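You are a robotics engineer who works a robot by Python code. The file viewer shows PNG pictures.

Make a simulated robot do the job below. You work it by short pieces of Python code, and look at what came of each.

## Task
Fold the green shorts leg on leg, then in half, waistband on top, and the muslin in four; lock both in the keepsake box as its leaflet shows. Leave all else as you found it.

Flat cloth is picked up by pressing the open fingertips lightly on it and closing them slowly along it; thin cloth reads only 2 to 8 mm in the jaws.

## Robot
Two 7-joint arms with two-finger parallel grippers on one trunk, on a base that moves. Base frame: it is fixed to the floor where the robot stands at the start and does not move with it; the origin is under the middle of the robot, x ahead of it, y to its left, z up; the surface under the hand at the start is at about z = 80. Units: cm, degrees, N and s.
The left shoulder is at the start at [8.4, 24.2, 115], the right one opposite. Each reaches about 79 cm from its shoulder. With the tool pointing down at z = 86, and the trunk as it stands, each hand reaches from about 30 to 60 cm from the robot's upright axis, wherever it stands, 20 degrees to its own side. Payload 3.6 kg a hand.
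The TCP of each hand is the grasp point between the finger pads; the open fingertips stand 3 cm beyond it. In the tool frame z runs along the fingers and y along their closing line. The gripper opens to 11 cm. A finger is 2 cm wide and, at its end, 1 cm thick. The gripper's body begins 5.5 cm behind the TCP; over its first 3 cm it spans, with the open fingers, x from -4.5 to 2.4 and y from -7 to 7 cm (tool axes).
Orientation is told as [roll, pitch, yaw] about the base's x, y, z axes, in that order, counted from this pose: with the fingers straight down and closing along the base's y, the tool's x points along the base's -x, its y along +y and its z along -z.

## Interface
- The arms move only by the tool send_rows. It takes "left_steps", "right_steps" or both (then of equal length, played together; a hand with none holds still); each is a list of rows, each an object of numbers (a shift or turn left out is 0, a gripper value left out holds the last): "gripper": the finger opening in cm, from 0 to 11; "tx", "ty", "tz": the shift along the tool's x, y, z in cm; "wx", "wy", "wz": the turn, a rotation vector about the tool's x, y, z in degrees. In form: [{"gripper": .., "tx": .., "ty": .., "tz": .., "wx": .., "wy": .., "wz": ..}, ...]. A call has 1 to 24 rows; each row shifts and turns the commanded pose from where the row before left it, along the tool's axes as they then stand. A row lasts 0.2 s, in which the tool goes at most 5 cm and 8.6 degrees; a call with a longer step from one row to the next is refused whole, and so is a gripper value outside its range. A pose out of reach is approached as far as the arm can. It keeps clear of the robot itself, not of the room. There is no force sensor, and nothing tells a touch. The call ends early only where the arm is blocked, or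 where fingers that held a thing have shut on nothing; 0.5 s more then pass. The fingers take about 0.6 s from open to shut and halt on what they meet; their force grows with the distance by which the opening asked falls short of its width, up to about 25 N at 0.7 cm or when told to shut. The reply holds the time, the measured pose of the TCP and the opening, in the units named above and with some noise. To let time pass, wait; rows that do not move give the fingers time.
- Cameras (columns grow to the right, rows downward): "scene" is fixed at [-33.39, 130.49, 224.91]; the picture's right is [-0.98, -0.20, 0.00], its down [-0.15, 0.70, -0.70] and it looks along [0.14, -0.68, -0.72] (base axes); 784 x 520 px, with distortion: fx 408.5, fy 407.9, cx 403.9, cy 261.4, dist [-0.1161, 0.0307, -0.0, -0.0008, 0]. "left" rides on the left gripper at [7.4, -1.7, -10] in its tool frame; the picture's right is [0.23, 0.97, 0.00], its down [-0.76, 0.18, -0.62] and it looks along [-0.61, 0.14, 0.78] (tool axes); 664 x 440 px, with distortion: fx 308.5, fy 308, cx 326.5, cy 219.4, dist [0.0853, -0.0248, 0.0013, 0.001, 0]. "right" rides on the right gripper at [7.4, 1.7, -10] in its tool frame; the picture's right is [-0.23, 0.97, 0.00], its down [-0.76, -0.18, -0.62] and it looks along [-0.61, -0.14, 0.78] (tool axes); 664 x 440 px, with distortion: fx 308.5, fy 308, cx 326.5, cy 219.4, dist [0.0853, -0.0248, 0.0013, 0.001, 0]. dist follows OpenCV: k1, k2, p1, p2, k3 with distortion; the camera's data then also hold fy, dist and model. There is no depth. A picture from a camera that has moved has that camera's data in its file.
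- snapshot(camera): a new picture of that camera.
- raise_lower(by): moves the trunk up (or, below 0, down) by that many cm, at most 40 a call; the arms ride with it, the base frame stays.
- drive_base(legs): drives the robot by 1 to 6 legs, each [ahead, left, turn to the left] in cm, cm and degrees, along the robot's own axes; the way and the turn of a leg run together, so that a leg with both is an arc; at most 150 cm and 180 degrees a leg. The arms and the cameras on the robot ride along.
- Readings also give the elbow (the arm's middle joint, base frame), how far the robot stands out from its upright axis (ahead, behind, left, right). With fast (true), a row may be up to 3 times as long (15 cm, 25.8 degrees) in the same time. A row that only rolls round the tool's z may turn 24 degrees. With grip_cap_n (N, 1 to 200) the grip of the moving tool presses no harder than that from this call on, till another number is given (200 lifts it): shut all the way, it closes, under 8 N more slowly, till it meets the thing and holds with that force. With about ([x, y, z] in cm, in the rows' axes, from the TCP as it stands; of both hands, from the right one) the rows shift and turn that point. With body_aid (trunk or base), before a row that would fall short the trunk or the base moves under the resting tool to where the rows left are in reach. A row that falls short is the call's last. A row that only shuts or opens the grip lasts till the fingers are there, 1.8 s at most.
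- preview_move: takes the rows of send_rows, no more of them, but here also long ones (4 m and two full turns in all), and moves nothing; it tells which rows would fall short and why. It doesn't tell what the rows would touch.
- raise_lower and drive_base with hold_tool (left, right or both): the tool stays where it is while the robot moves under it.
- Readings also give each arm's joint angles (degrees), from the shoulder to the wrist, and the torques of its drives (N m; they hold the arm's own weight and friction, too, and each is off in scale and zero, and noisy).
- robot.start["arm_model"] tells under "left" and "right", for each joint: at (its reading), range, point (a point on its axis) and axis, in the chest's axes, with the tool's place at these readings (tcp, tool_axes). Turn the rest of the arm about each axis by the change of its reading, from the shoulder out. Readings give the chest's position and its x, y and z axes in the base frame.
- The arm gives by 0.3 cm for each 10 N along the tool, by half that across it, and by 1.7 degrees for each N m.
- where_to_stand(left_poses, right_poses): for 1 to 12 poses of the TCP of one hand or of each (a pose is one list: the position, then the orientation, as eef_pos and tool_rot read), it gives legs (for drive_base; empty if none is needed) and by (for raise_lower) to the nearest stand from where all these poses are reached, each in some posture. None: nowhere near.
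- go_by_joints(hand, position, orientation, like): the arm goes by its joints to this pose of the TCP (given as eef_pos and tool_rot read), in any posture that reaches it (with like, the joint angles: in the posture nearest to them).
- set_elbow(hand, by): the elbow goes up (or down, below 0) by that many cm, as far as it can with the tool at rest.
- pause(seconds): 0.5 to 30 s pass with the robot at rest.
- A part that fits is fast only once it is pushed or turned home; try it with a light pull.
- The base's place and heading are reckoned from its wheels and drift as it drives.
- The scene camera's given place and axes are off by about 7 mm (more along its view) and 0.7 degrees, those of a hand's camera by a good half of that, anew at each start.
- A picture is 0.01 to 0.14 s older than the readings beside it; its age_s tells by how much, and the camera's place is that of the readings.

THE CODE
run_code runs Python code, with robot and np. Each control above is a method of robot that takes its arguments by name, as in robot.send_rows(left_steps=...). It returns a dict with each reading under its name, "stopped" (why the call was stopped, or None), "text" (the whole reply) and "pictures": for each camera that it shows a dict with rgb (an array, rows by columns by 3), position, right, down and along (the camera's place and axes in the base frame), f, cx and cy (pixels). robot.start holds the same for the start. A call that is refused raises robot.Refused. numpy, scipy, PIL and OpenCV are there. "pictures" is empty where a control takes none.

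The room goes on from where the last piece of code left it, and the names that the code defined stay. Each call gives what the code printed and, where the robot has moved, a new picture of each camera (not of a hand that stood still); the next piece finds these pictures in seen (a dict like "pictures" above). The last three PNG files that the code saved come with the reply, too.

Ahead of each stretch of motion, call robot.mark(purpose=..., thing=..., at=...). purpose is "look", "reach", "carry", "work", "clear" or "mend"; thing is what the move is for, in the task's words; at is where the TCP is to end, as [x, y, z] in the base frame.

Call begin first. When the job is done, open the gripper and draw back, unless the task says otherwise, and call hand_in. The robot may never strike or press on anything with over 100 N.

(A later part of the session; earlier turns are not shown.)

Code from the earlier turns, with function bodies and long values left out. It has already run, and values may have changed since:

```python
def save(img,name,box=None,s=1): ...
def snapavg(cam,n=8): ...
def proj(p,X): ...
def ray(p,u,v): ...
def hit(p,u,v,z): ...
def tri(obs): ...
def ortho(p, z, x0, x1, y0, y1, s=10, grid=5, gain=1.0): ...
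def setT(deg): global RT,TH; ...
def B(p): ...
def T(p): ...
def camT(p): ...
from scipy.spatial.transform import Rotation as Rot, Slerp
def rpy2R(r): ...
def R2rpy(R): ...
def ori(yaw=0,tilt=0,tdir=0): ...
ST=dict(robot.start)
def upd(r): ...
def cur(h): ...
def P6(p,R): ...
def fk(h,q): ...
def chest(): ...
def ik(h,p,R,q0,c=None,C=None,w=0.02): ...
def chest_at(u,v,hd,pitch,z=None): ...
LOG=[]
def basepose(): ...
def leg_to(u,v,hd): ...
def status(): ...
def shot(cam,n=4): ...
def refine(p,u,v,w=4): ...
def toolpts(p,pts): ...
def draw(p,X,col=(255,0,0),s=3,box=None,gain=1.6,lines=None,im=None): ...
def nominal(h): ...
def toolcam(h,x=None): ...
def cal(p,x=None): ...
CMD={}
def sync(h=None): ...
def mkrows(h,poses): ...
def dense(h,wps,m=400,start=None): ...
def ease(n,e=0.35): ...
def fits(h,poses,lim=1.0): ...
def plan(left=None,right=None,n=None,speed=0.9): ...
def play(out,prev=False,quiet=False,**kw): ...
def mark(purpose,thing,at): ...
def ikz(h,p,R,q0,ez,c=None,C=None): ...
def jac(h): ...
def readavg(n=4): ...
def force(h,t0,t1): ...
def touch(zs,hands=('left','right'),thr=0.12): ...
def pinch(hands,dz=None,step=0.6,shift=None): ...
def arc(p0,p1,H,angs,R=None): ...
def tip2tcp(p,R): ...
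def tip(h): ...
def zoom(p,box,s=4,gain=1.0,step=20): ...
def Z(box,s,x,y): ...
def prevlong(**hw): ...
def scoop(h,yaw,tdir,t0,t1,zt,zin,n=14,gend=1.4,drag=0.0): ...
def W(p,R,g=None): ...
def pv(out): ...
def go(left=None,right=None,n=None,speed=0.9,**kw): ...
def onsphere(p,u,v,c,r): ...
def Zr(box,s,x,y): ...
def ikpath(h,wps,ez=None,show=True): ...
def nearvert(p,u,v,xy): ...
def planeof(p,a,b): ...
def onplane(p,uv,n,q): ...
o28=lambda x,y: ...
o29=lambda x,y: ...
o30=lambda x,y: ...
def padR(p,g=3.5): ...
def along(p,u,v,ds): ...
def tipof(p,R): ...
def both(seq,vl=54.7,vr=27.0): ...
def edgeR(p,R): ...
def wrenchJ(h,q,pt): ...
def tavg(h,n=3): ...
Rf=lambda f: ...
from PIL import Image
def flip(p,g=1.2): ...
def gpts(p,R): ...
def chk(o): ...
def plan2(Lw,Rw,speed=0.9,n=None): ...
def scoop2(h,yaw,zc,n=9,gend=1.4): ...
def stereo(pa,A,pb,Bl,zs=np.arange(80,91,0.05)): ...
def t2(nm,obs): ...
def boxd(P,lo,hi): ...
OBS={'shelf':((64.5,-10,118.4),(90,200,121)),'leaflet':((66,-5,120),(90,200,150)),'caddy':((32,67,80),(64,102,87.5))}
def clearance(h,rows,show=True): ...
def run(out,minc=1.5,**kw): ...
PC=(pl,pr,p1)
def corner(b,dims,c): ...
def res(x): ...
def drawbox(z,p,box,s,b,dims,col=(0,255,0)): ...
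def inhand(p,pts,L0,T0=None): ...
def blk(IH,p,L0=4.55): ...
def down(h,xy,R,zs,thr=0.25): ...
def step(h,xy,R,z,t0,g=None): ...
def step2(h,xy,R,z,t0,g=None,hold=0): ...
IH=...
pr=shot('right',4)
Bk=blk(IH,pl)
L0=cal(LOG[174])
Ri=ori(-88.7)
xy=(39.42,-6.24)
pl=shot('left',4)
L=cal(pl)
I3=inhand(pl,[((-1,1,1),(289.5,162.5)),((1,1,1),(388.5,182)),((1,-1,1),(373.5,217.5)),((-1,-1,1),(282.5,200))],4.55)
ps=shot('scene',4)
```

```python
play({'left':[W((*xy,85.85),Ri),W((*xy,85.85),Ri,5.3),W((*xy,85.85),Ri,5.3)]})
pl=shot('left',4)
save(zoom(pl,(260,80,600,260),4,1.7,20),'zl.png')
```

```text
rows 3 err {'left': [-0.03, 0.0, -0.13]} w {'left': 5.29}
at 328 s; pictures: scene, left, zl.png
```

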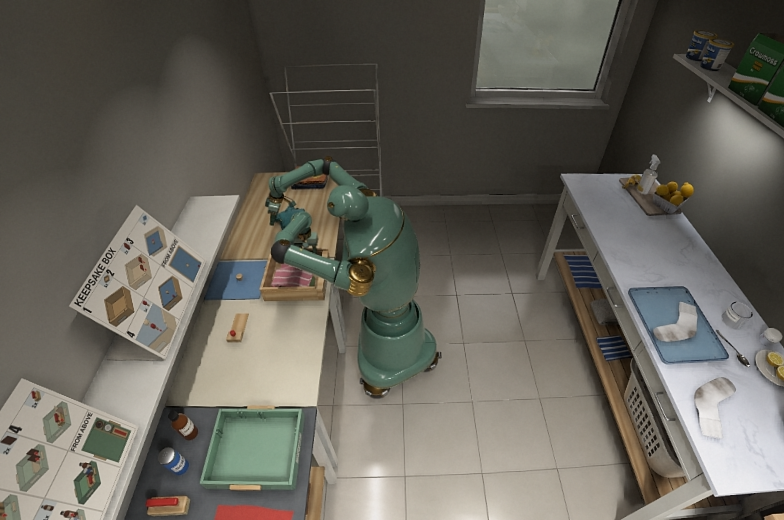

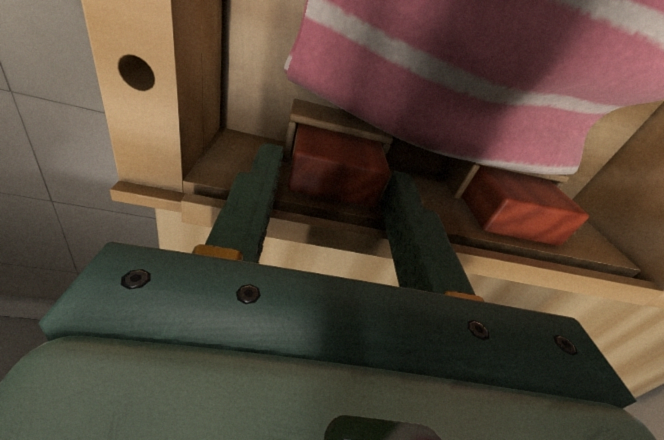

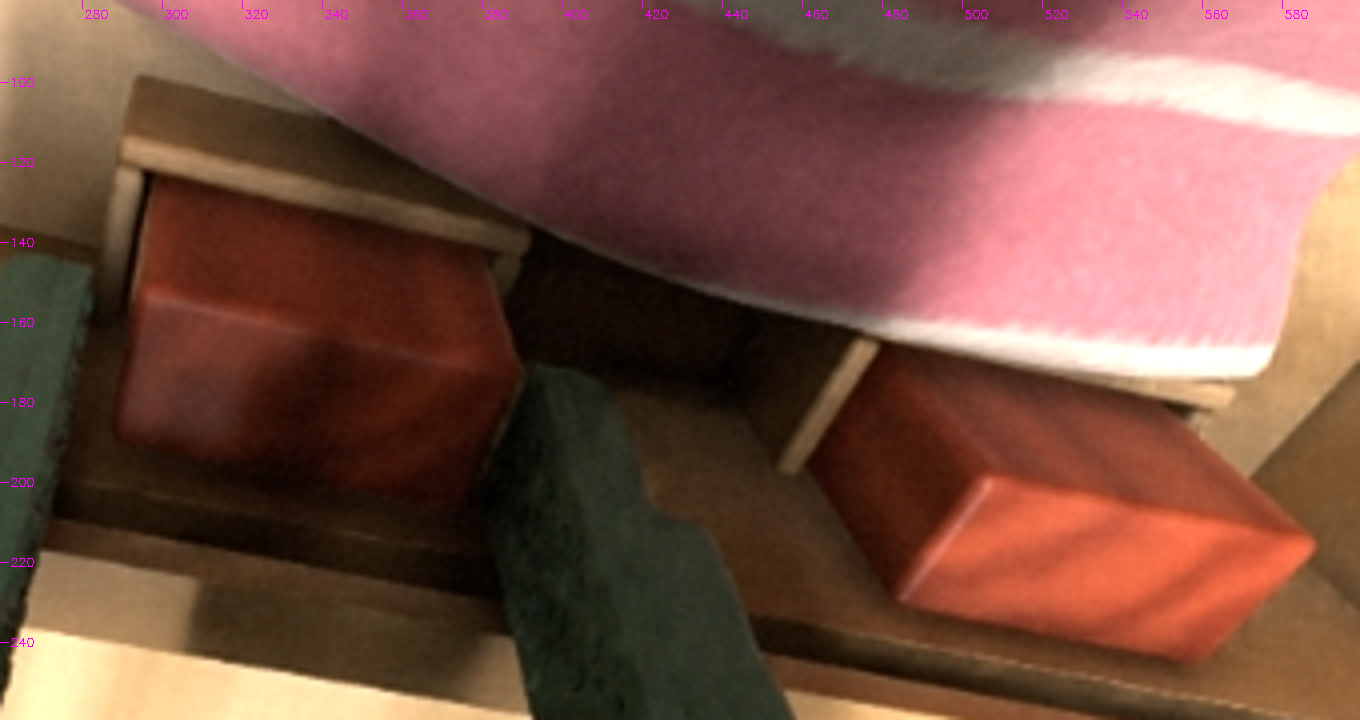

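```python
xy=(39.48,-6.0)
play({'left':[W((39.45,-6.15,86.7),Ri,5.3),W((*xy,87.3),Ri,5.3),W((*xy,87.3),Ri,1.5),W((*xy,86.8),Ri,1.5)]})
t0=np.array(ST['left_joint torques'])
for z in(86.3,85.6): step2('left',xy,Ri,z,t0)
step2('left',xy,Ri,87.2,t0)
L=cal(shot('left',3))
save(zoom(pr,(540,40,664,160),7,1.2,10),'zr.png')
```

```text
rows 4 err {'left': [0.03, 0.01, -0.16]} w {'left': 1.51}
cmd 86.3 tip [39.46 -6.   86.6 ] err [-0.02  0.01  0.3 ] F [ 1.1 -1.4 10.4] w 1.48 
cmd 85.6 tip [39.48 -5.99 86.59] err [0.01 0.02 0.99] F [ 1.6 -0.1 27. ] w 1.46 
cmd 87.2 tip [39.44 -5.98 87.07] err [-0.05  0.02 -0.13] F [-0.1 -0.6 -0.6] w 1.51
at 332 s; pictures: scene, left, zr.png
```

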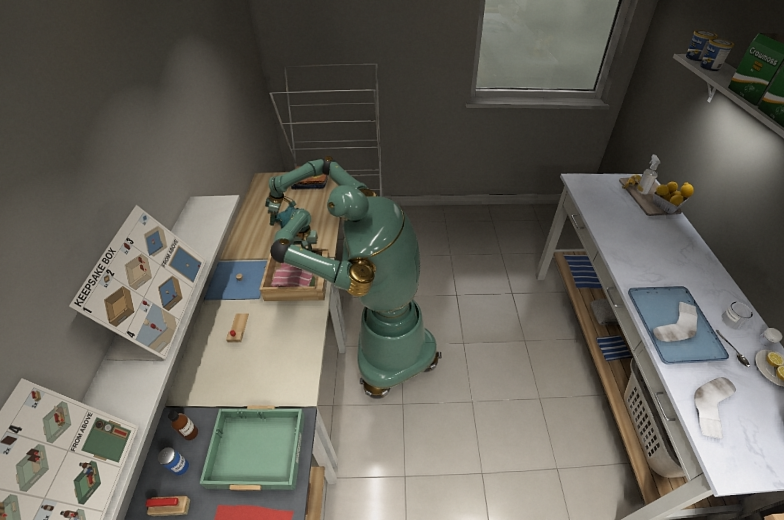

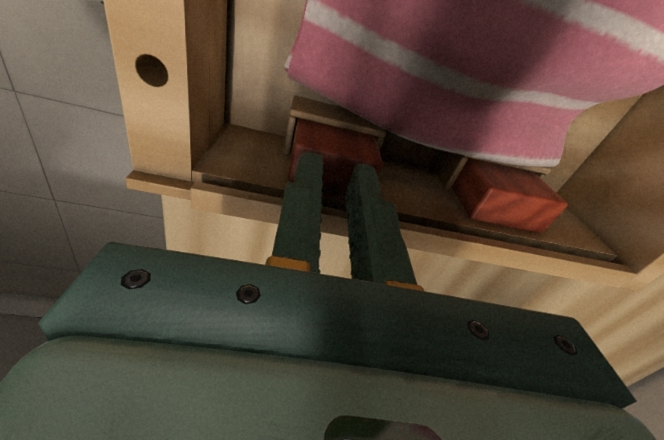

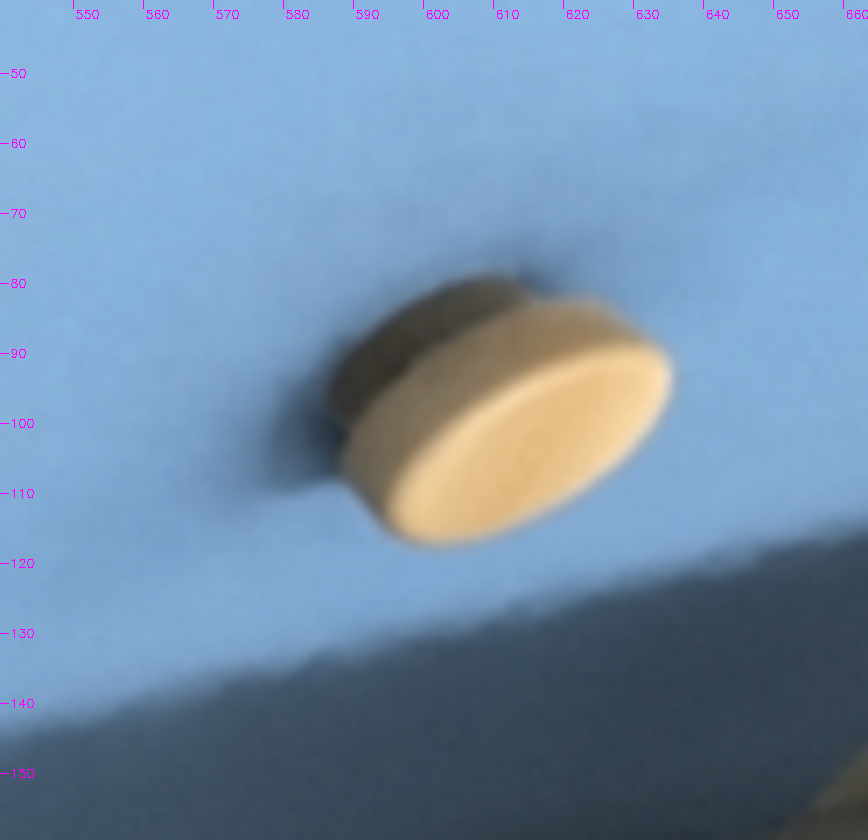

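```python
ps=shot('scene',4)
a=ortho(cal(pr),80.6,55,90,-12,20,14,5,1.1);b=ortho(cal(LOG[163]),80.6,55,90,-12,20,14,5,1.3);c=ortho(cal(PC[0]),80.6,55,90,-12,20,14,5,1.3);d=ortho(ps,80.6,55,90,-12,20,14,5,1.2)
save(np.vstack([np.hstack([a,b]),np.hstack([c,d])]),'o.png')
ck=proj(ps,np.array([72,4,82.5]));save(zoom(ps,(int(ck[0])-15,int(ck[1])-15,int(ck[0])+15,int(ck[1])+15),20,1.2,5),'zs.png')
save(zoom(PC[0],(360,255,420,300),12,1.6,10),'zl.png')
```

```text
at 332 s; pictures: o.png, zs.png, zl.png
```

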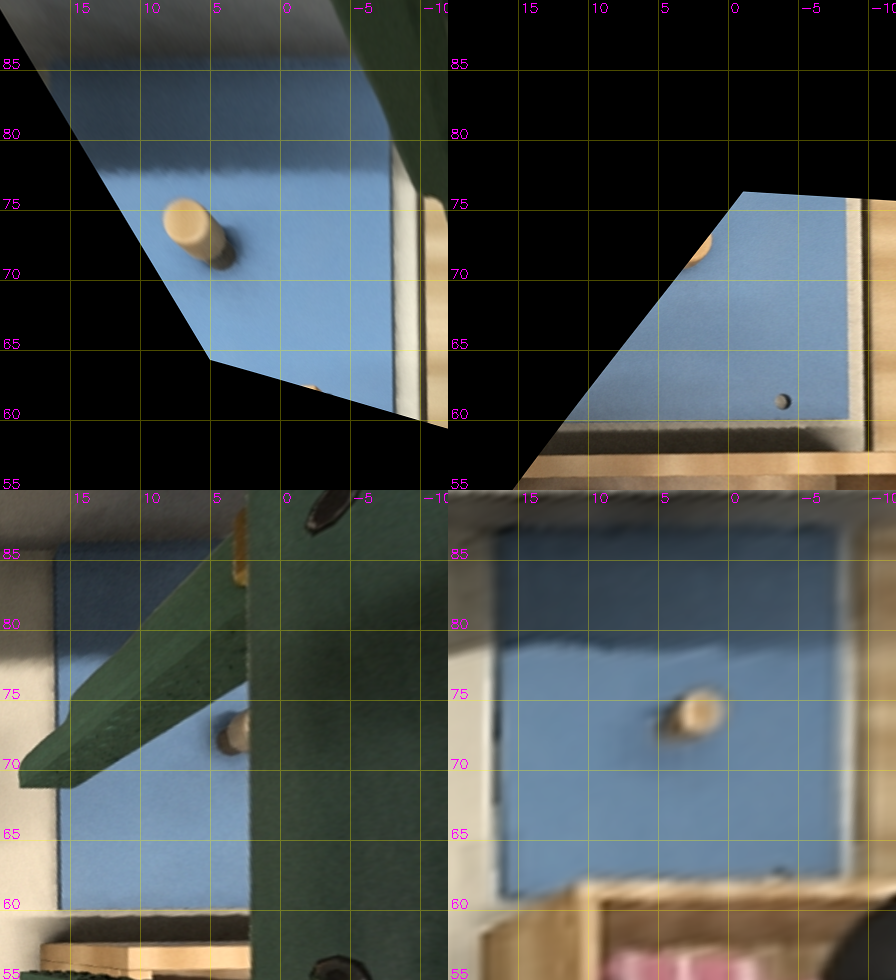

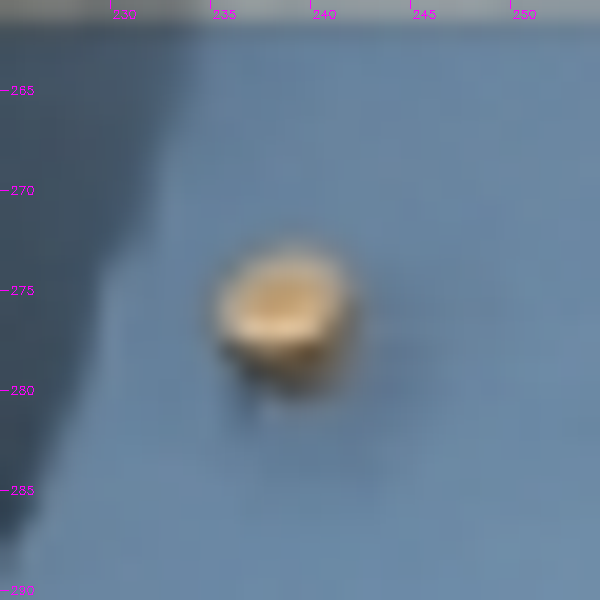

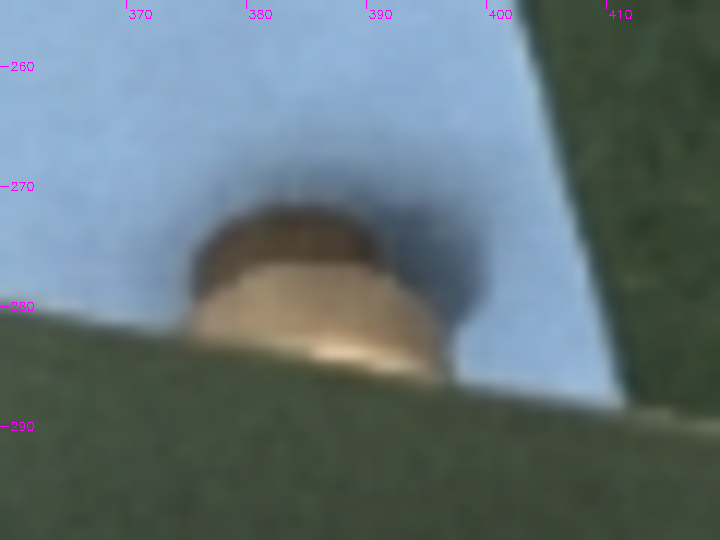

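```python
OBS['boxback']=((55.8,-8.5,80),(57.7,17,88.2))
for hd,t in[(0,15),(0,20),(15,18),(20,20),(25,20),(25,23)]:
    Rk=ori(hd,t,hd);d=np.array([np.cos(np.radians(hd)),np.sin(np.radians(hd))])
    k=np.array([72.3,3.9])+d*1.4*np.tan(np.radians(t))
    rows=[W((*k,86),Rk),W((*k,81.2),Rk),W((*k,91),Rk)]
    q=np.array(ST['right_joint angles'],float);out=[]
    for w in rows:
        q,e,pts=ik('right',w[0],w[1],q);out.append((np.round(q).astype(int).tolist(),round(e,2),np.round(pts[3]).tolist()))
    print(hd,t,out[1],out[2][1]);clearance('right',rows)
```

```text
0 15 ([100, -17, -97, 11, 111, -84, 54], np.float64(0.09), [40.0, -7.0, 105.0]) 0.0
right clear {'shelf': 1.3, 'leaflet': 2.9, 'boxback': 4.9} q [109. -18. -92.   9. 117. -96.  56.] elb [ 40.  -6. 110.]
0 20 ([101, -5, -99, 36, 103, -80, 68], np.float64(0.0), [42.0, -13.0, 106.0]) 0.0
right clear {'shelf': 1.9, 'leaflet': 3.6, 'boxback': 3.5} q [110.  -5. -95.  38. 111. -91.  71.] elb [ 42. -13. 111.]
15 18 ([100, -4, -95, 34, 106, -79, 48], np.float64(0.0), [42.0, -13.0, 105.0]) 0.0
right clear {'shelf': 1.7, 'leaflet': 3.3, 'boxback': 4.1} q [109.  -4. -92.  36. 114. -91.  52.] elb [ 42. -14. 110.]
20 20 ([100, -1, -95, 40, 104, -77, 45], np.float64(0.0), [42.0, -15.0, 105.0]) 0.0
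right clear {'shelf': 1.9, 'leaflet': 3.5, 'boxback': 3.6} q [109.  -0. -91.  42. 112. -88.  49.] elb [ 42. -16. 110.]
25 20 ([99, -1, -93, 40, 105, -76, 39], np.float64(0.0), [42.0, -15.0, 105.0]) 0.0
right clear {'shelf': 1.9, 'leaflet': 3.5, 'boxback': 3.7} q [108.   0. -90.  41. 112. -88.  43.] elb [ 42. -16. 110.]
25 23 ([99, 3, -94, 46, 101, -73, 42], np.float64(0.0), [42.0, -17.0, 105.0]) 0.0
right clear {'shelf': 2.3, 'leaflet': 4.0, 'boxback': 2.8} q [108.   3. -91.  48. 109. -84.  45.] elb [ 43. -18. 110.]
at 332 s; pictures: none, as the robot has not moved
```

```python
Rk=ori(10,23,10);dk=np.array([np.cos(np.radians(10)),np.sin(np.radians(10))])
k=np.array([72.3,3.9])+dk*0.6
Lw=[W((39.6,-5,91),Ri,1.5),W((43,7,95),ori(-90),1.5),W((49,23,96),ori(-90),1.5)]
Rw=[W((59,-20,94.5),ori(1,19,10),5.2),W((65,-10,91.5),ori(6,22,10),5.4),W((*(k-dk*1.0),86),Rk,5.5)]
o=plan2(Lw,Rw,speed=0.8)
mark('reach','lid',tip2tcp((*k,81.2),Rk))
run(o);status()
pl=shot('left',4);pr=shot('right',4)
save(zoom(pr,(230,60,450,240),5,1.2,20),'zr.png')
```

```text
left clear {'shelf': 10.5, 'leaflet': 12.2, 'boxback': 10.2} q [ 129.   41. -101.  109.  143. -108.   10.] elb [ 35.  48. 118.]
right clear {'shelf': 4.9, 'leaflet': 7.2, 'boxback': 6.5} q [104.   4. -93.  53.  99. -83.  67.] elb [ 43. -18. 107.]
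rows 12 err {'left': [-0.04, 0.05, -0.05], 'right': [0.02, 0.01, -0.08]} w {'left': 1.51, 'right': 5.38}
left [48.96 23.05 98.95] [  0.    0.  -89.9] w 1.51 q [129, 41, -102, 109, 142, -107, 10] elb [ 35.  48. 118.]
right [70.77  3.63 88.68] [  0.  -22.8  10.1] w 5.38 q [104, 4, -92, 53, 99, -83, 67] elb [ 43. -18. 107.]
t 334.5 base [0.6  5.32 0.2 ] chest [  9.4   5.5 108.6] pitch 14.7 [-19.8, 56.5] stopped: None
at 334 s; pictures: scene, right, left, zr.png
```

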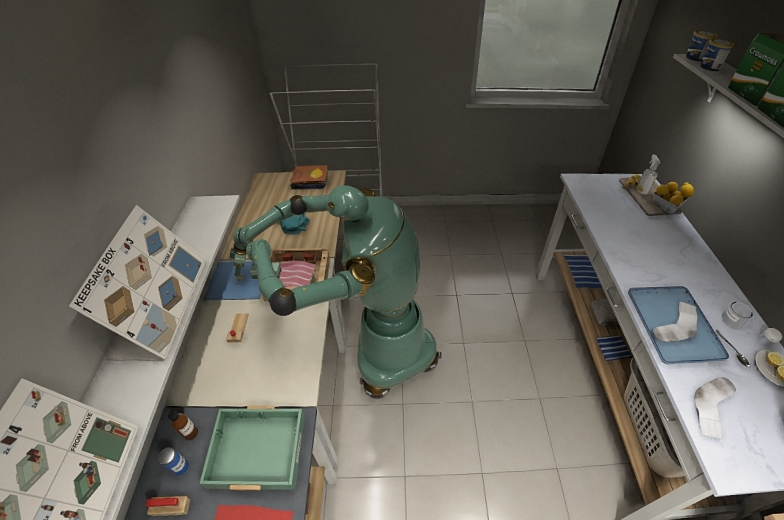

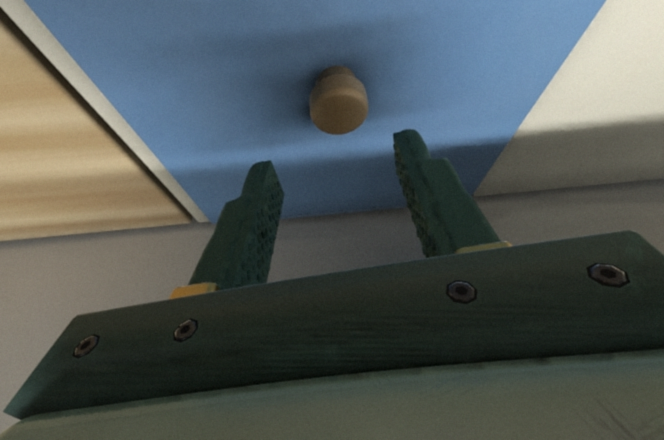

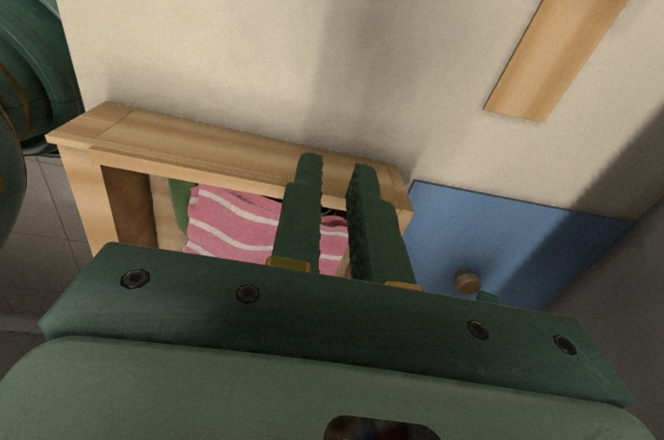

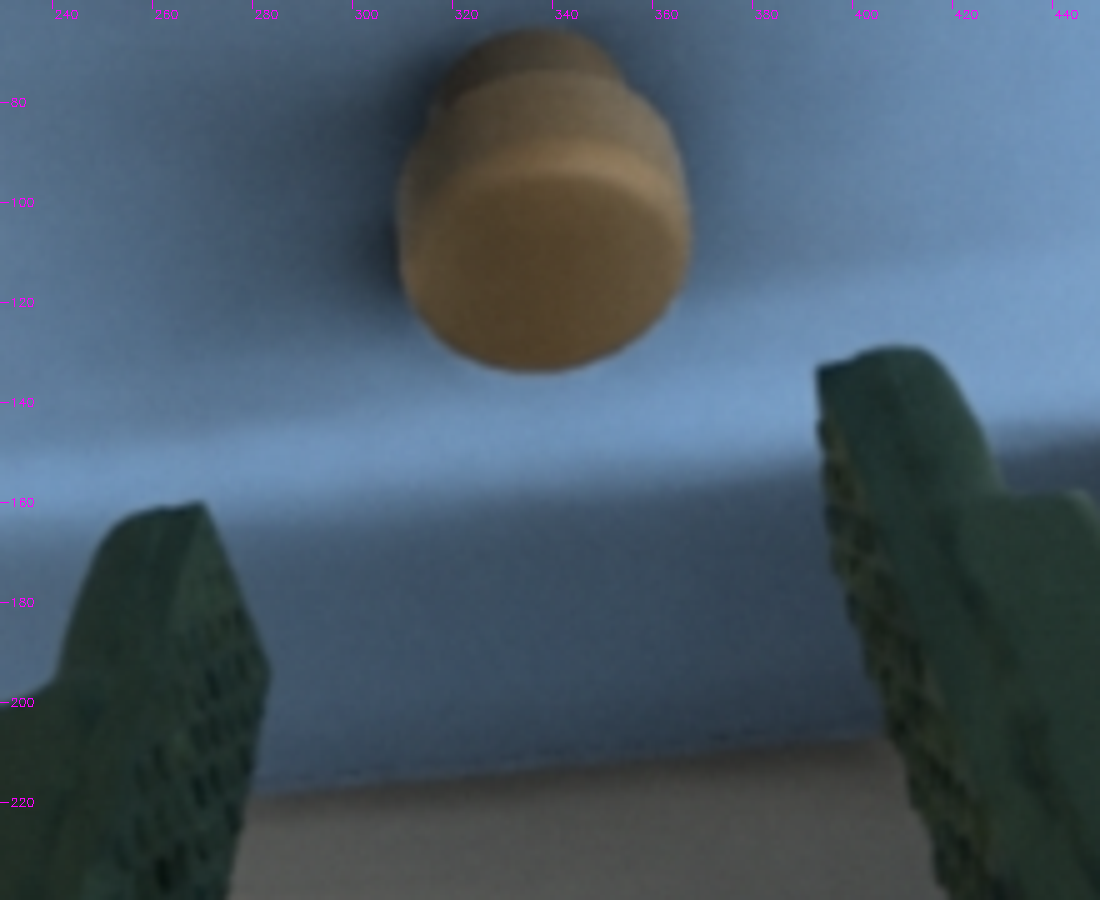

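```python
pr0=[p for p in LOG if p['cam']=='right' and abs(p['tcp'][1]+21.2)<0.5][-1]
A,Bq=cal(pr),cal(pr0)
K=t2('knob top',[(A,338.5,111),(Bq,615,103.3)])
print('r',[round(np.linalg.norm(hit(A,*uv,K[2])-K),2) for uv in[(309.5,113),(367.5,108),(337,134),(341,88)]])
for z in(80.2,80.5,80.8):
    print(z,[np.round(hit(A,*uv,z),2).tolist() for uv in[(22,0),(210,221),(476,195),(607,0)]], np.round(hit(A,338,65.3,z),2), np.round(hit(Bq,489,0,z),2),np.round(hit(Bq,457,190,z),2))
L=cal(pl);print([np.round(hit(L,*uv,80.6),2).tolist() for uv in[(414,182),(633,221)]])
save(zoom(pl,(30,80,270,240),5,1.3,20),'zl.png')
save(zoom(pr,(0,0,240,240),4,1.3,20),'zr.png')
```

```text
knob top [71.83  4.38 82.65] [[-0.1, 1.1], [0.1, -0.6]]
r [np.float64(1.45), np.float64(1.46), np.float64(1.49), np.float64(1.38)]
80.2 [[67.34, -7.7, 80.2], [85.44, -7.24, 80.2], [85.3, 17.21, 80.2], [69.36, 16.71, 80.2]] [71.04  4.62 80.2 ] [60.74 -8.   80.2 ] [83.6  -6.92 80.2 ]
80.5 [[67.21, -7.48, 80.5], [84.93, -7.03, 80.5], [84.8, 16.92, 80.5], [69.18, 16.43, 80.5]] [70.83  4.59 80.5 ] [60.58 -8.16 80.5 ] [83.16 -7.09 80.5 ]
80.8 [[67.07, -7.26, 80.8], [84.42, -6.81, 80.8], [84.3, 16.63, 80.8], [69.01, 16.15, 80.8]] [70.62  4.56 80.8 ] [60.42 -8.31 80.8 ] [82.73 -7.25 80.8 ]
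[[59.82, 15.63, 80.6], [85.0, 16.38, 80.6]]
at 334 s; pictures: zl.png, zr.png
```

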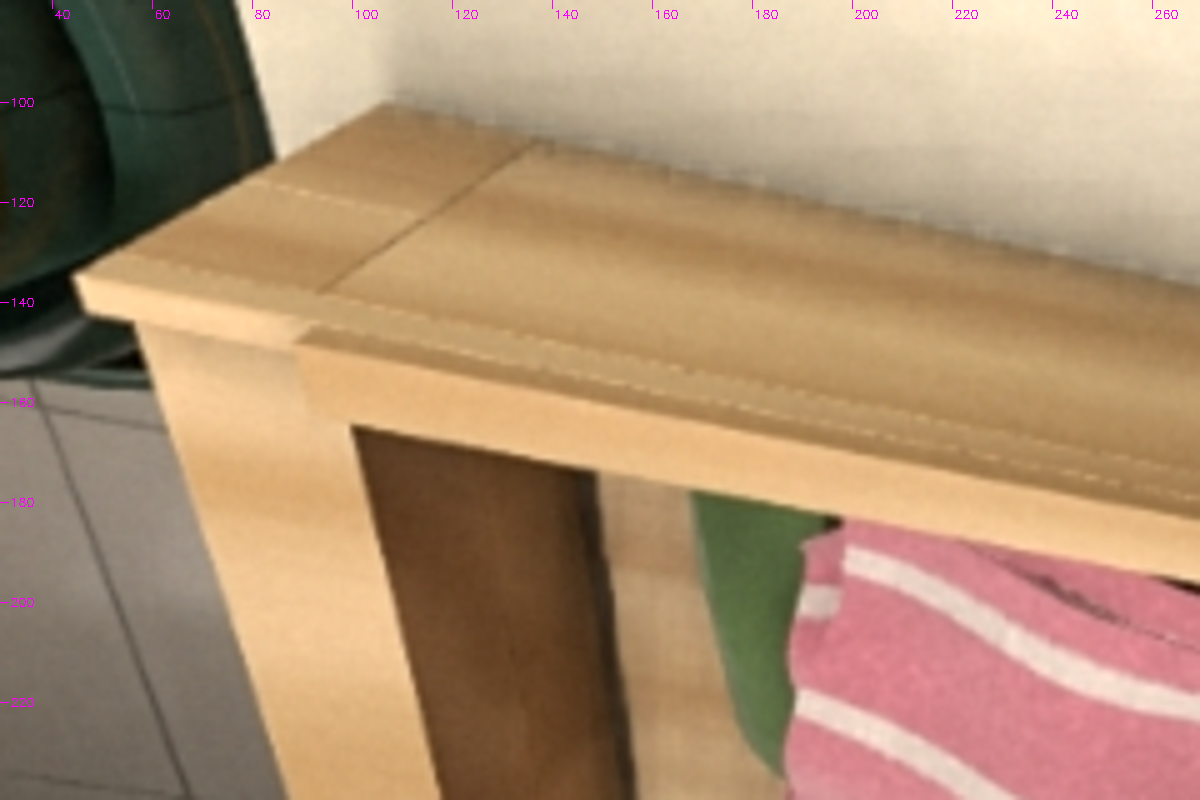

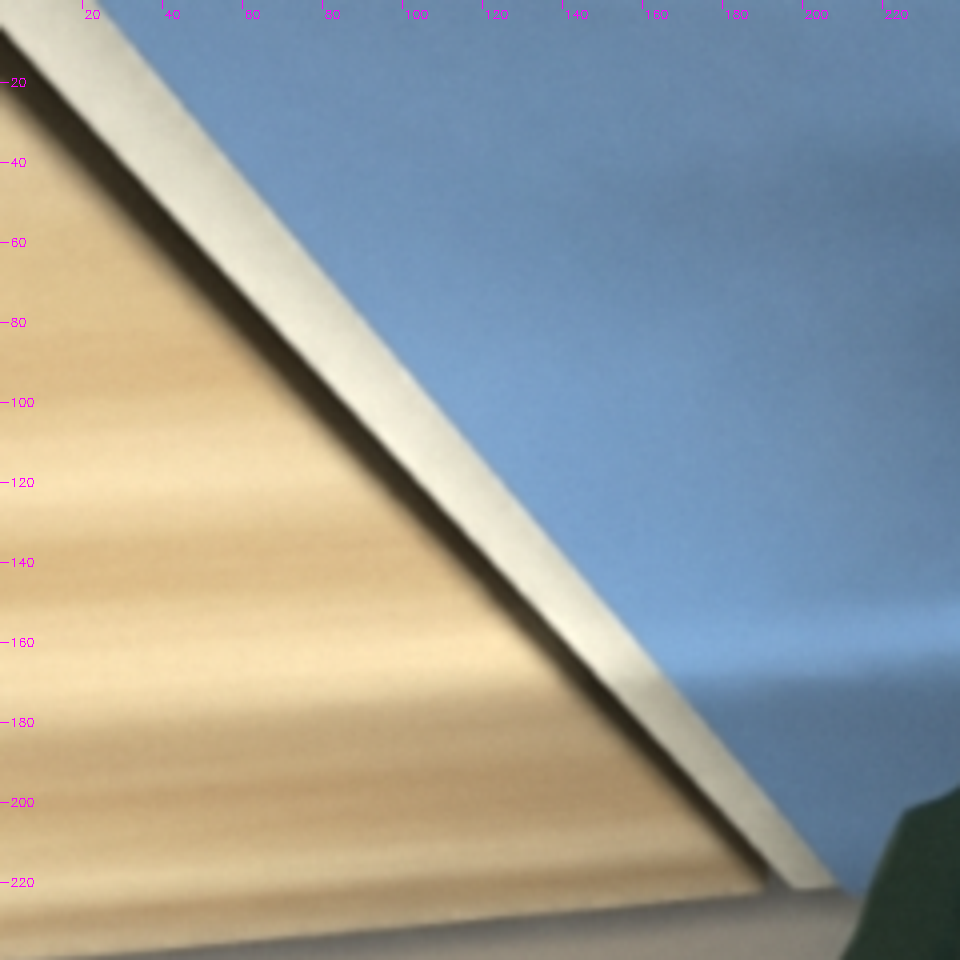

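```python
k=K[:2]+0.5*dk
o=plan(right=[W((*(k-0.2*dk),83.5),Rk,4.8),W((*k,81.3),Rk,4.4)],n=4)
run(o)
print(ST['right_joint torques'])
play({'right':[W((*k,81.3),Rk,g) for g in(3.4,2.6,0,0)]})
status()
pr=shot('right',3);PL0=pr
```

```text
right clear {'shelf': 8.4, 'leaflet': 10.1, 'boxback': 2.7} q [ 99.   1. -94.  48.  95. -78.  63.] elb [ 42. -16. 105.]
rows 4 err {'right': [-0.0, 0.01, -0.07]} w {'right': 4.31}
[19.99, -0.95, 5.22, -0.37, -0.15, 0.16, -0.16]
rows 4 err {'right': [0.06, -0.01, -0.04]} w {'right': 2.88}
left [48.97 23.04 98.94] [  0.1   0.1 -89.8] w 1.51 q [129, 41, -102, 109, 142, -107, 10] elb [ 35.  48. 118.]
right [71.22  4.26 84.02] [  0.1 -22.9  10.1] w 2.88 q [99, 1, -93, 48, 95, -78, 63] elb [ 42. -16. 105.]
t 337.9 base [0.6  5.32 0.2 ] chest [  9.4   5.5 108.6] pitch 14.7 [-19.8, 56.5] stopped: None
at 338 s; pictures: scene, right
```

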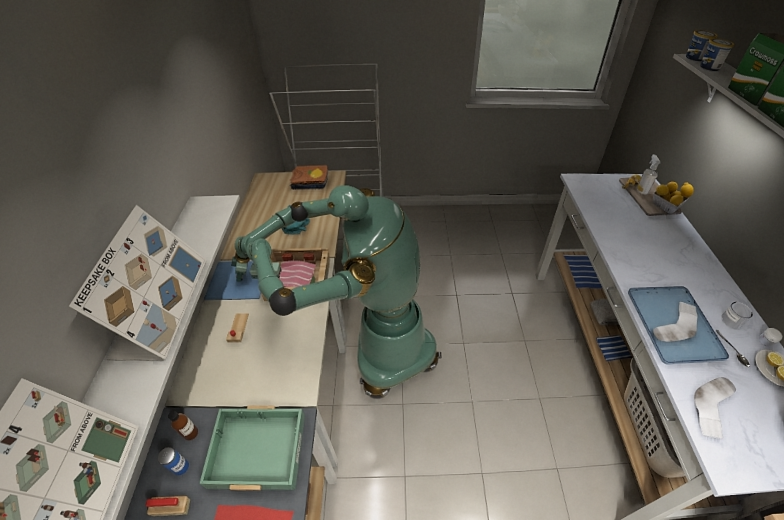

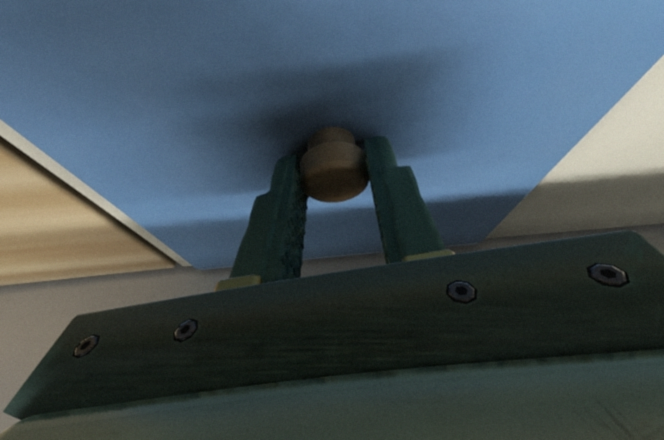

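```python
mark('carry','lid',tip2tcp((k[0]-0.9,k[1],90.6),Rk))
go(right=[W((k[0]-0.4,k[1],83),Rk),W((k[0]-0.8,k[1],87),Rk),W((k[0]-0.9,k[1],90.6),Rk)],n=8)
status()
pr=shot('right',3);pl=shot('left',3)
save(np.vstack([zoom(PL0,(0,40,664,300),2,1.4,40),zoom(pr,(0,40,664,300),2,1.4,40)]),'zr.png')
Image.fromarray(np.clip(pl['rgb']*1.3,0,255).astype('uint8')).save('l.png')
```

```text
right clear {'shelf': 2.9, 'leaflet': 4.8, 'boxback': 3.5} q [108.   3. -90.  54. 103. -89.  69.] elb [ 43. -18. 110.]
rows 8 err {'right': [0.04, -0.04, 0.01]} w {'right': 2.88}
left [48.98 23.04 98.93] [  0.1   0.  -89.8] w 1.51 q [129, 41, -102, 109, 142, -107, 10] elb [ 35.  48. 118.]
right [70.3   4.22 93.37] [  0.  -22.8  10.1] w 2.88 q [108, 4, -90, 54, 104, -89, 69] elb [ 43. -18. 110.]
t 339.9 base [0.6  5.32 0.2 ] chest [  9.4   5.5 108.6] pitch 14.7 [-19.8, 56.5] stopped: None
at 340 s; pictures: scene, right, zr.png, l.png
```

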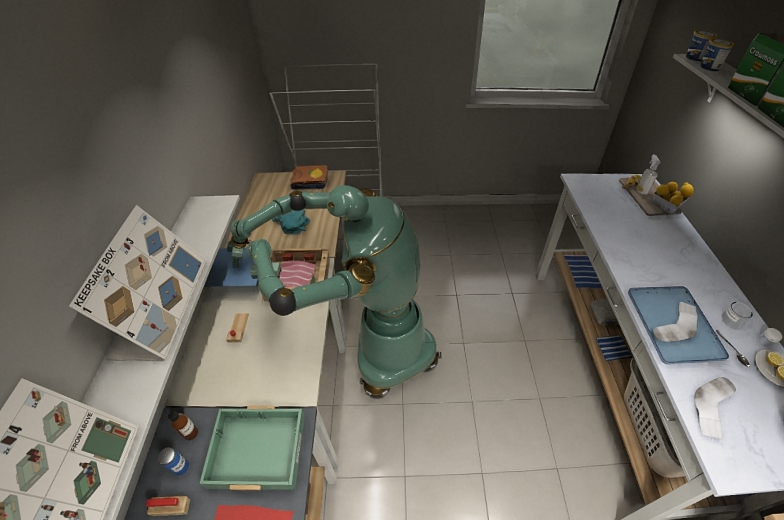

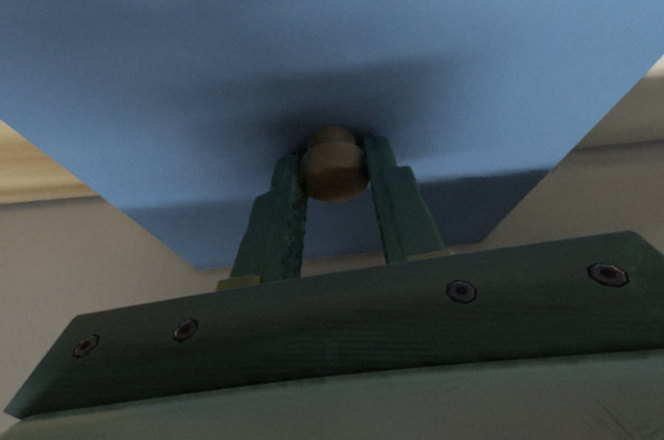

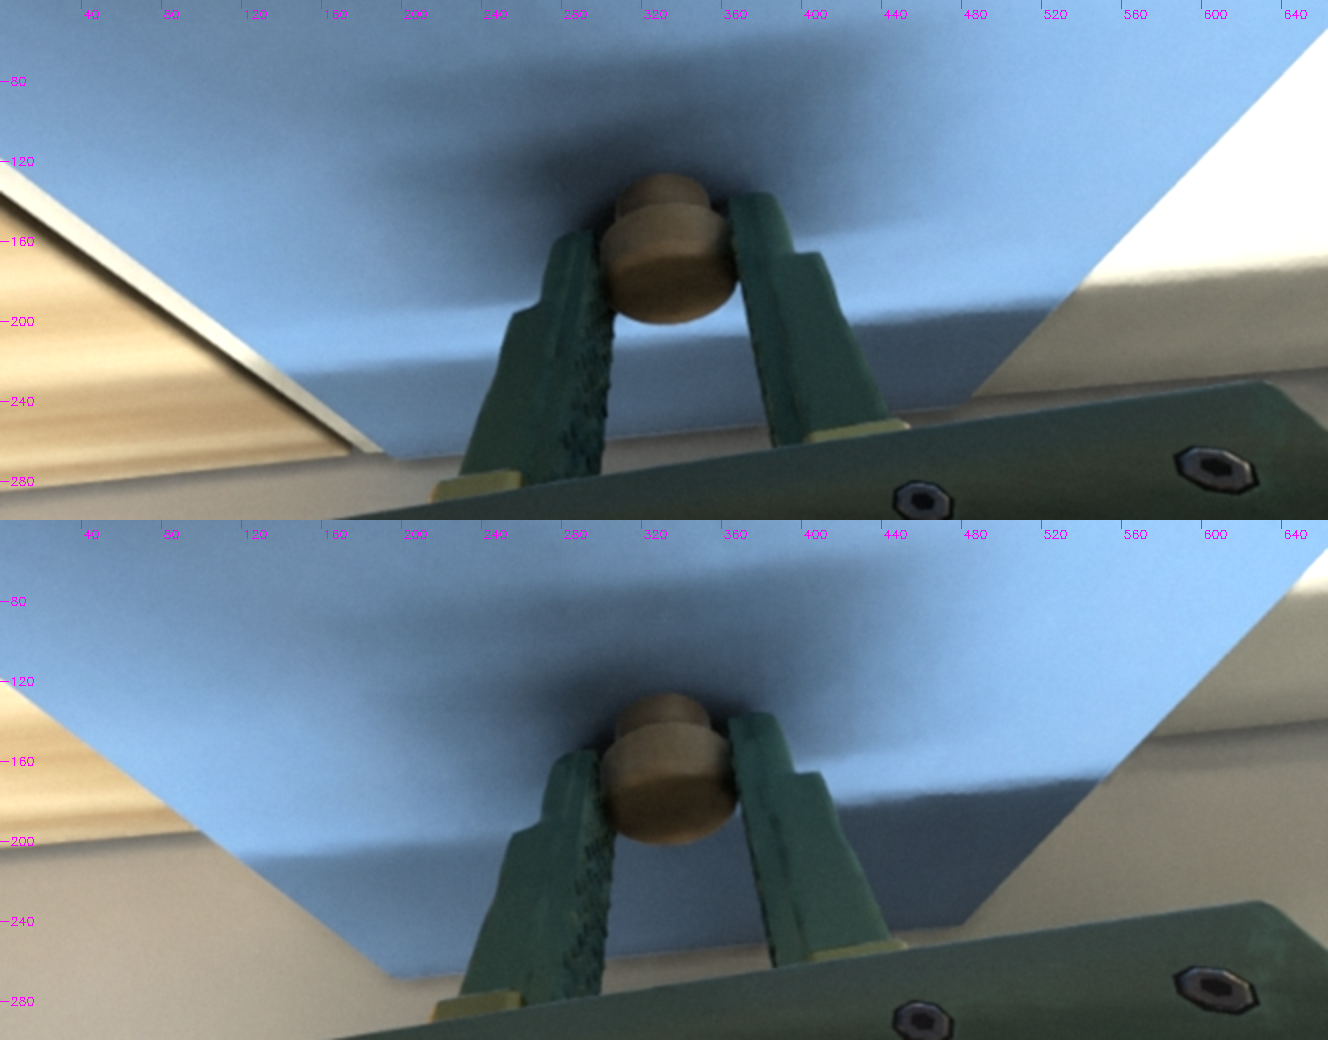

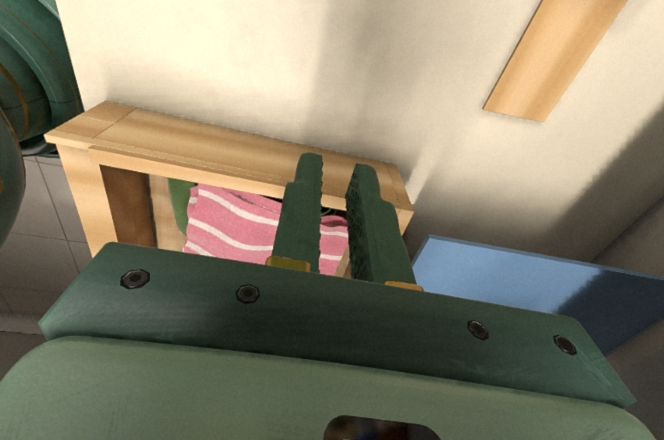

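```python
for D in(19,22,25):
    o=plan(right=[W((70.3,4.47,91.4),Rk),W((62,4.4,92.5),Rk),W((18+D,4.3,92),Rk),W((18+D,4.3,87.8),Rk)],speed=0.7)
    print(D,pv(o));clearance('right',o['right'])
```

```text
PREVIEW: right hand would fall short: row 15, 16, 17, 18 (row 15: the arm would meet the robot's body; short by 0.6 cm and 0.0 degrees; the last pose is in reach with the trunk moved by 5.0 cm; with body_aid the robot looks for a place from which the rows are in reach)
19 False
right clear {'shelf': 2.5, 'leaflet': 4.6, 'boxback': 3.4} q [ 125.   10. -104.  137.  104.  -94.  148.] elb [ 41. -21. 118.]
22 True
right clear {'shelf': 2.5, 'leaflet': 4.5, 'boxback': 3.4} q [ 123.   13. -104.  133.  103.  -94.  141.] elb [ 41. -23. 117.]
25 True
right clear {'shelf': 2.5, 'leaflet': 4.5, 'boxback': 3.4} q [ 120.   16. -103.  128.  102.  -94.  134.] elb [ 41. -24. 116.]
at 340 s; pictures: scene
```

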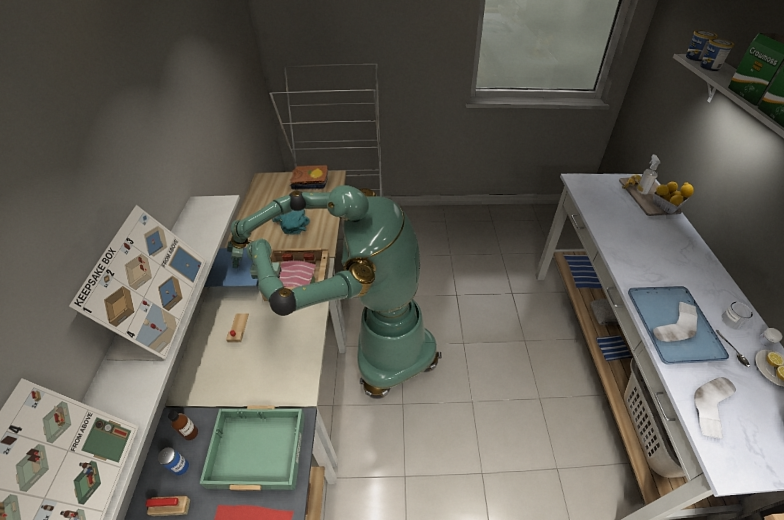

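```python
o=plan(right=[W((70.4,4.47,91.4),Rk),W((62,4.4,92.5),Rk),W((42.8,4.3,92),Rk)],speed=0.6)
n=len(o['right']);o['left']=plan(left=[W((54.5,22.5,95),ori(-90),1.5)],n=n)['left']
mark('carry','lid',tip2tcp((17.8,4.3,88),Rk))
run(o)
r=upd(robot.drive_base(legs=[[-25,0,0]]));print(r['stopped']);sync();status()
pr=shot('right',4);pl=shot('left',4);ps=shot('scene',3)
Image.fromarray(np.clip(pl['rgb']*1.3,0,255).astype('uint8')).save('l.png')
save(zoom(pr,(0,40,664,340),2,1.4,40),'zr.png')
```

```text
right clear {'shelf': 2.5, 'leaflet': 4.6, 'boxback': 3.4} q [126.  17. -99. 128. 110. -95. 131.] elb [ 40. -25. 119.]
left clear {'shelf': 5.2, 'leaflet': 7.1, 'boxback': 7.7} q [ 124.   36. -101.   95.  140. -108.    3.] elb [ 37.  45. 117.]
rows 12 err {'right': [0.03, -0.08, -0.09], 'left': [-0.0, -0.0, -0.06]} w {'right': 2.88, 'left': 1.51}
None
left [29.66 22.7  97.92] [  0.1   0.  -89.6] w 1.51 q [124, 36, -101, 96, 140, -108, 3] elb [ 12.  46. 117.]
right [16.9   4.2  94.67] [ -0.2 -22.8  10.4] w 2.88 q [127, 16, -100, 128, 110, -94, 131] elb [ 15. -25. 119.]
t 345.1 base [-24.26   5.5    0.6 ] chest [-15.4   5.5 108.5] pitch 14.7 [-19.9, 56.4] stopped: None
at 345 s; pictures: scene, right, left, l.png, zr.png
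```

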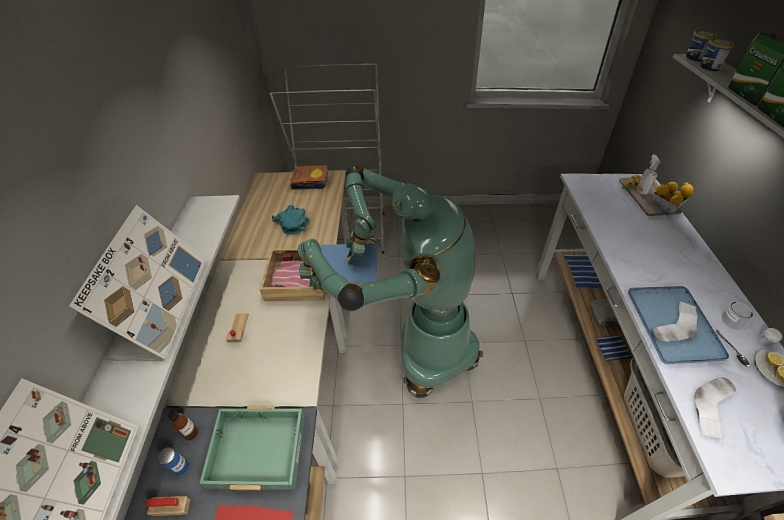

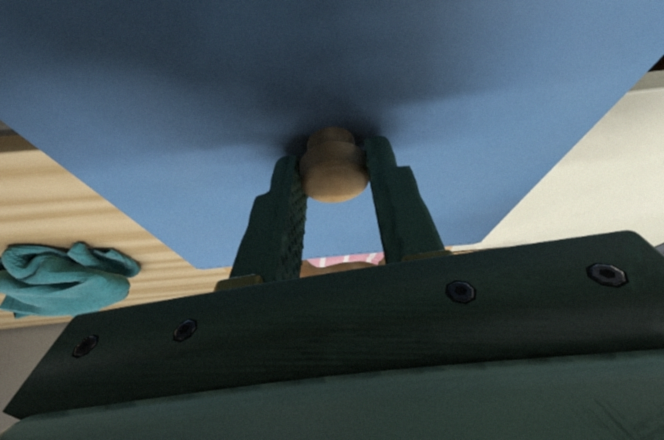

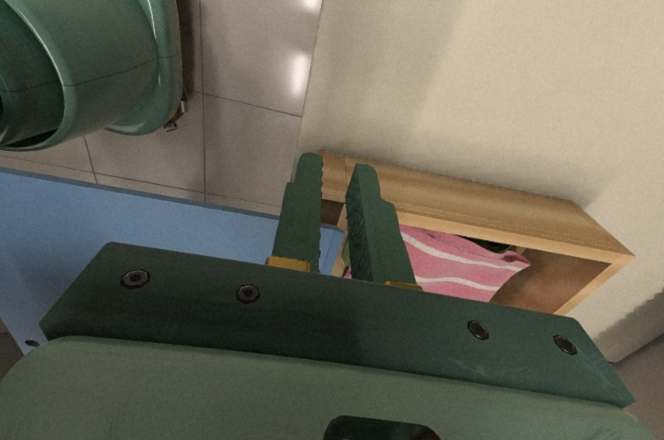

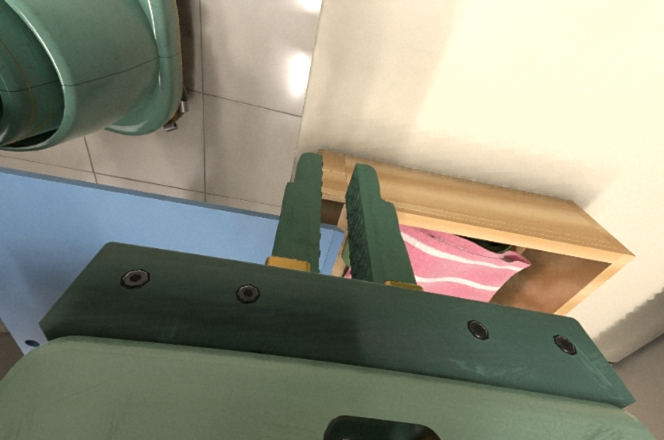

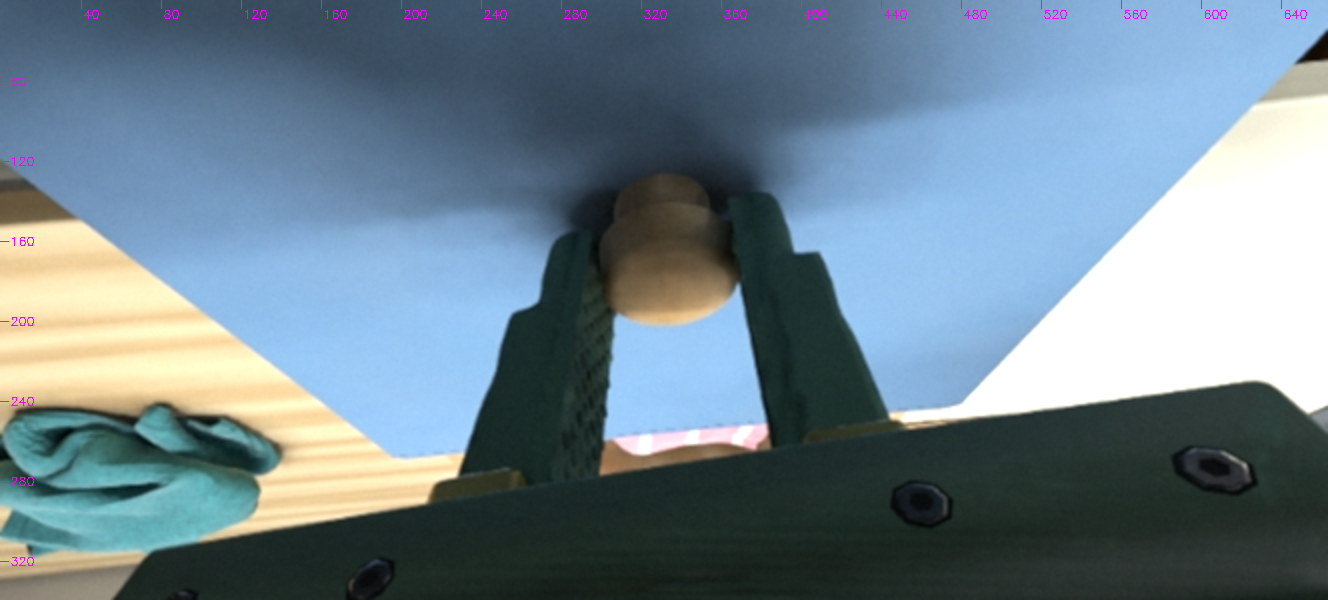

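```python
print(tip('right'))
Rk=CMD['right'][1].copy();Rk=ori(10.2,23,10.2)
o=plan2([W((40,19,93),ori(-90),1.5)],[W((18.1,4.3,89.9),Rk)],n=5)
run(o);status()
pr=shot('right',4);pl=shot('left',4)
save(zoom(pl,(0,60,260,260),5,1.4,20),'zl.png')
save(np.hstack([zoom(pr,(160,235,250,295),7,1.2,10),zoom(pr,(430,205,520,265),7,1.0,10)]),'zr.png')
```

```text
[18.04241847  4.3961002  91.90442739]
left clear {} q [ 116.   16.  -98.   59.  138. -111.  -12.] elb [ 17.  36. 114.]
right clear {} q [ 124.   16. -102.  128.  106.  -93.  132.] elb [ 16. -24. 118.]
rows 5 err {'left': [-0.11, 0.07, 0.02], 'right': [-0.0, -0.01, -0.0]} w {'left': 1.51, 'right': 2.88}
left [39.89 19.07 96.02] [ -0.3   0.  -90.1] w 1.51 q [116, 16, -98, 59, 138, -112, -12] elb [ 17.  36. 114.]
right [16.94  4.08 92.66] [ -0.2 -22.9  10.4] w 2.88 q [124, 16, -102, 128, 106, -93, 132] elb [ 16. -24. 118.]
t 346.5 base [-24.26   5.5    0.6 ] chest [-15.4   5.5 108.6] pitch 14.7 [-19.9, 56.4] stopped: None
at 346 s; pictures: scene, right, left, zl.png, zr.png
```

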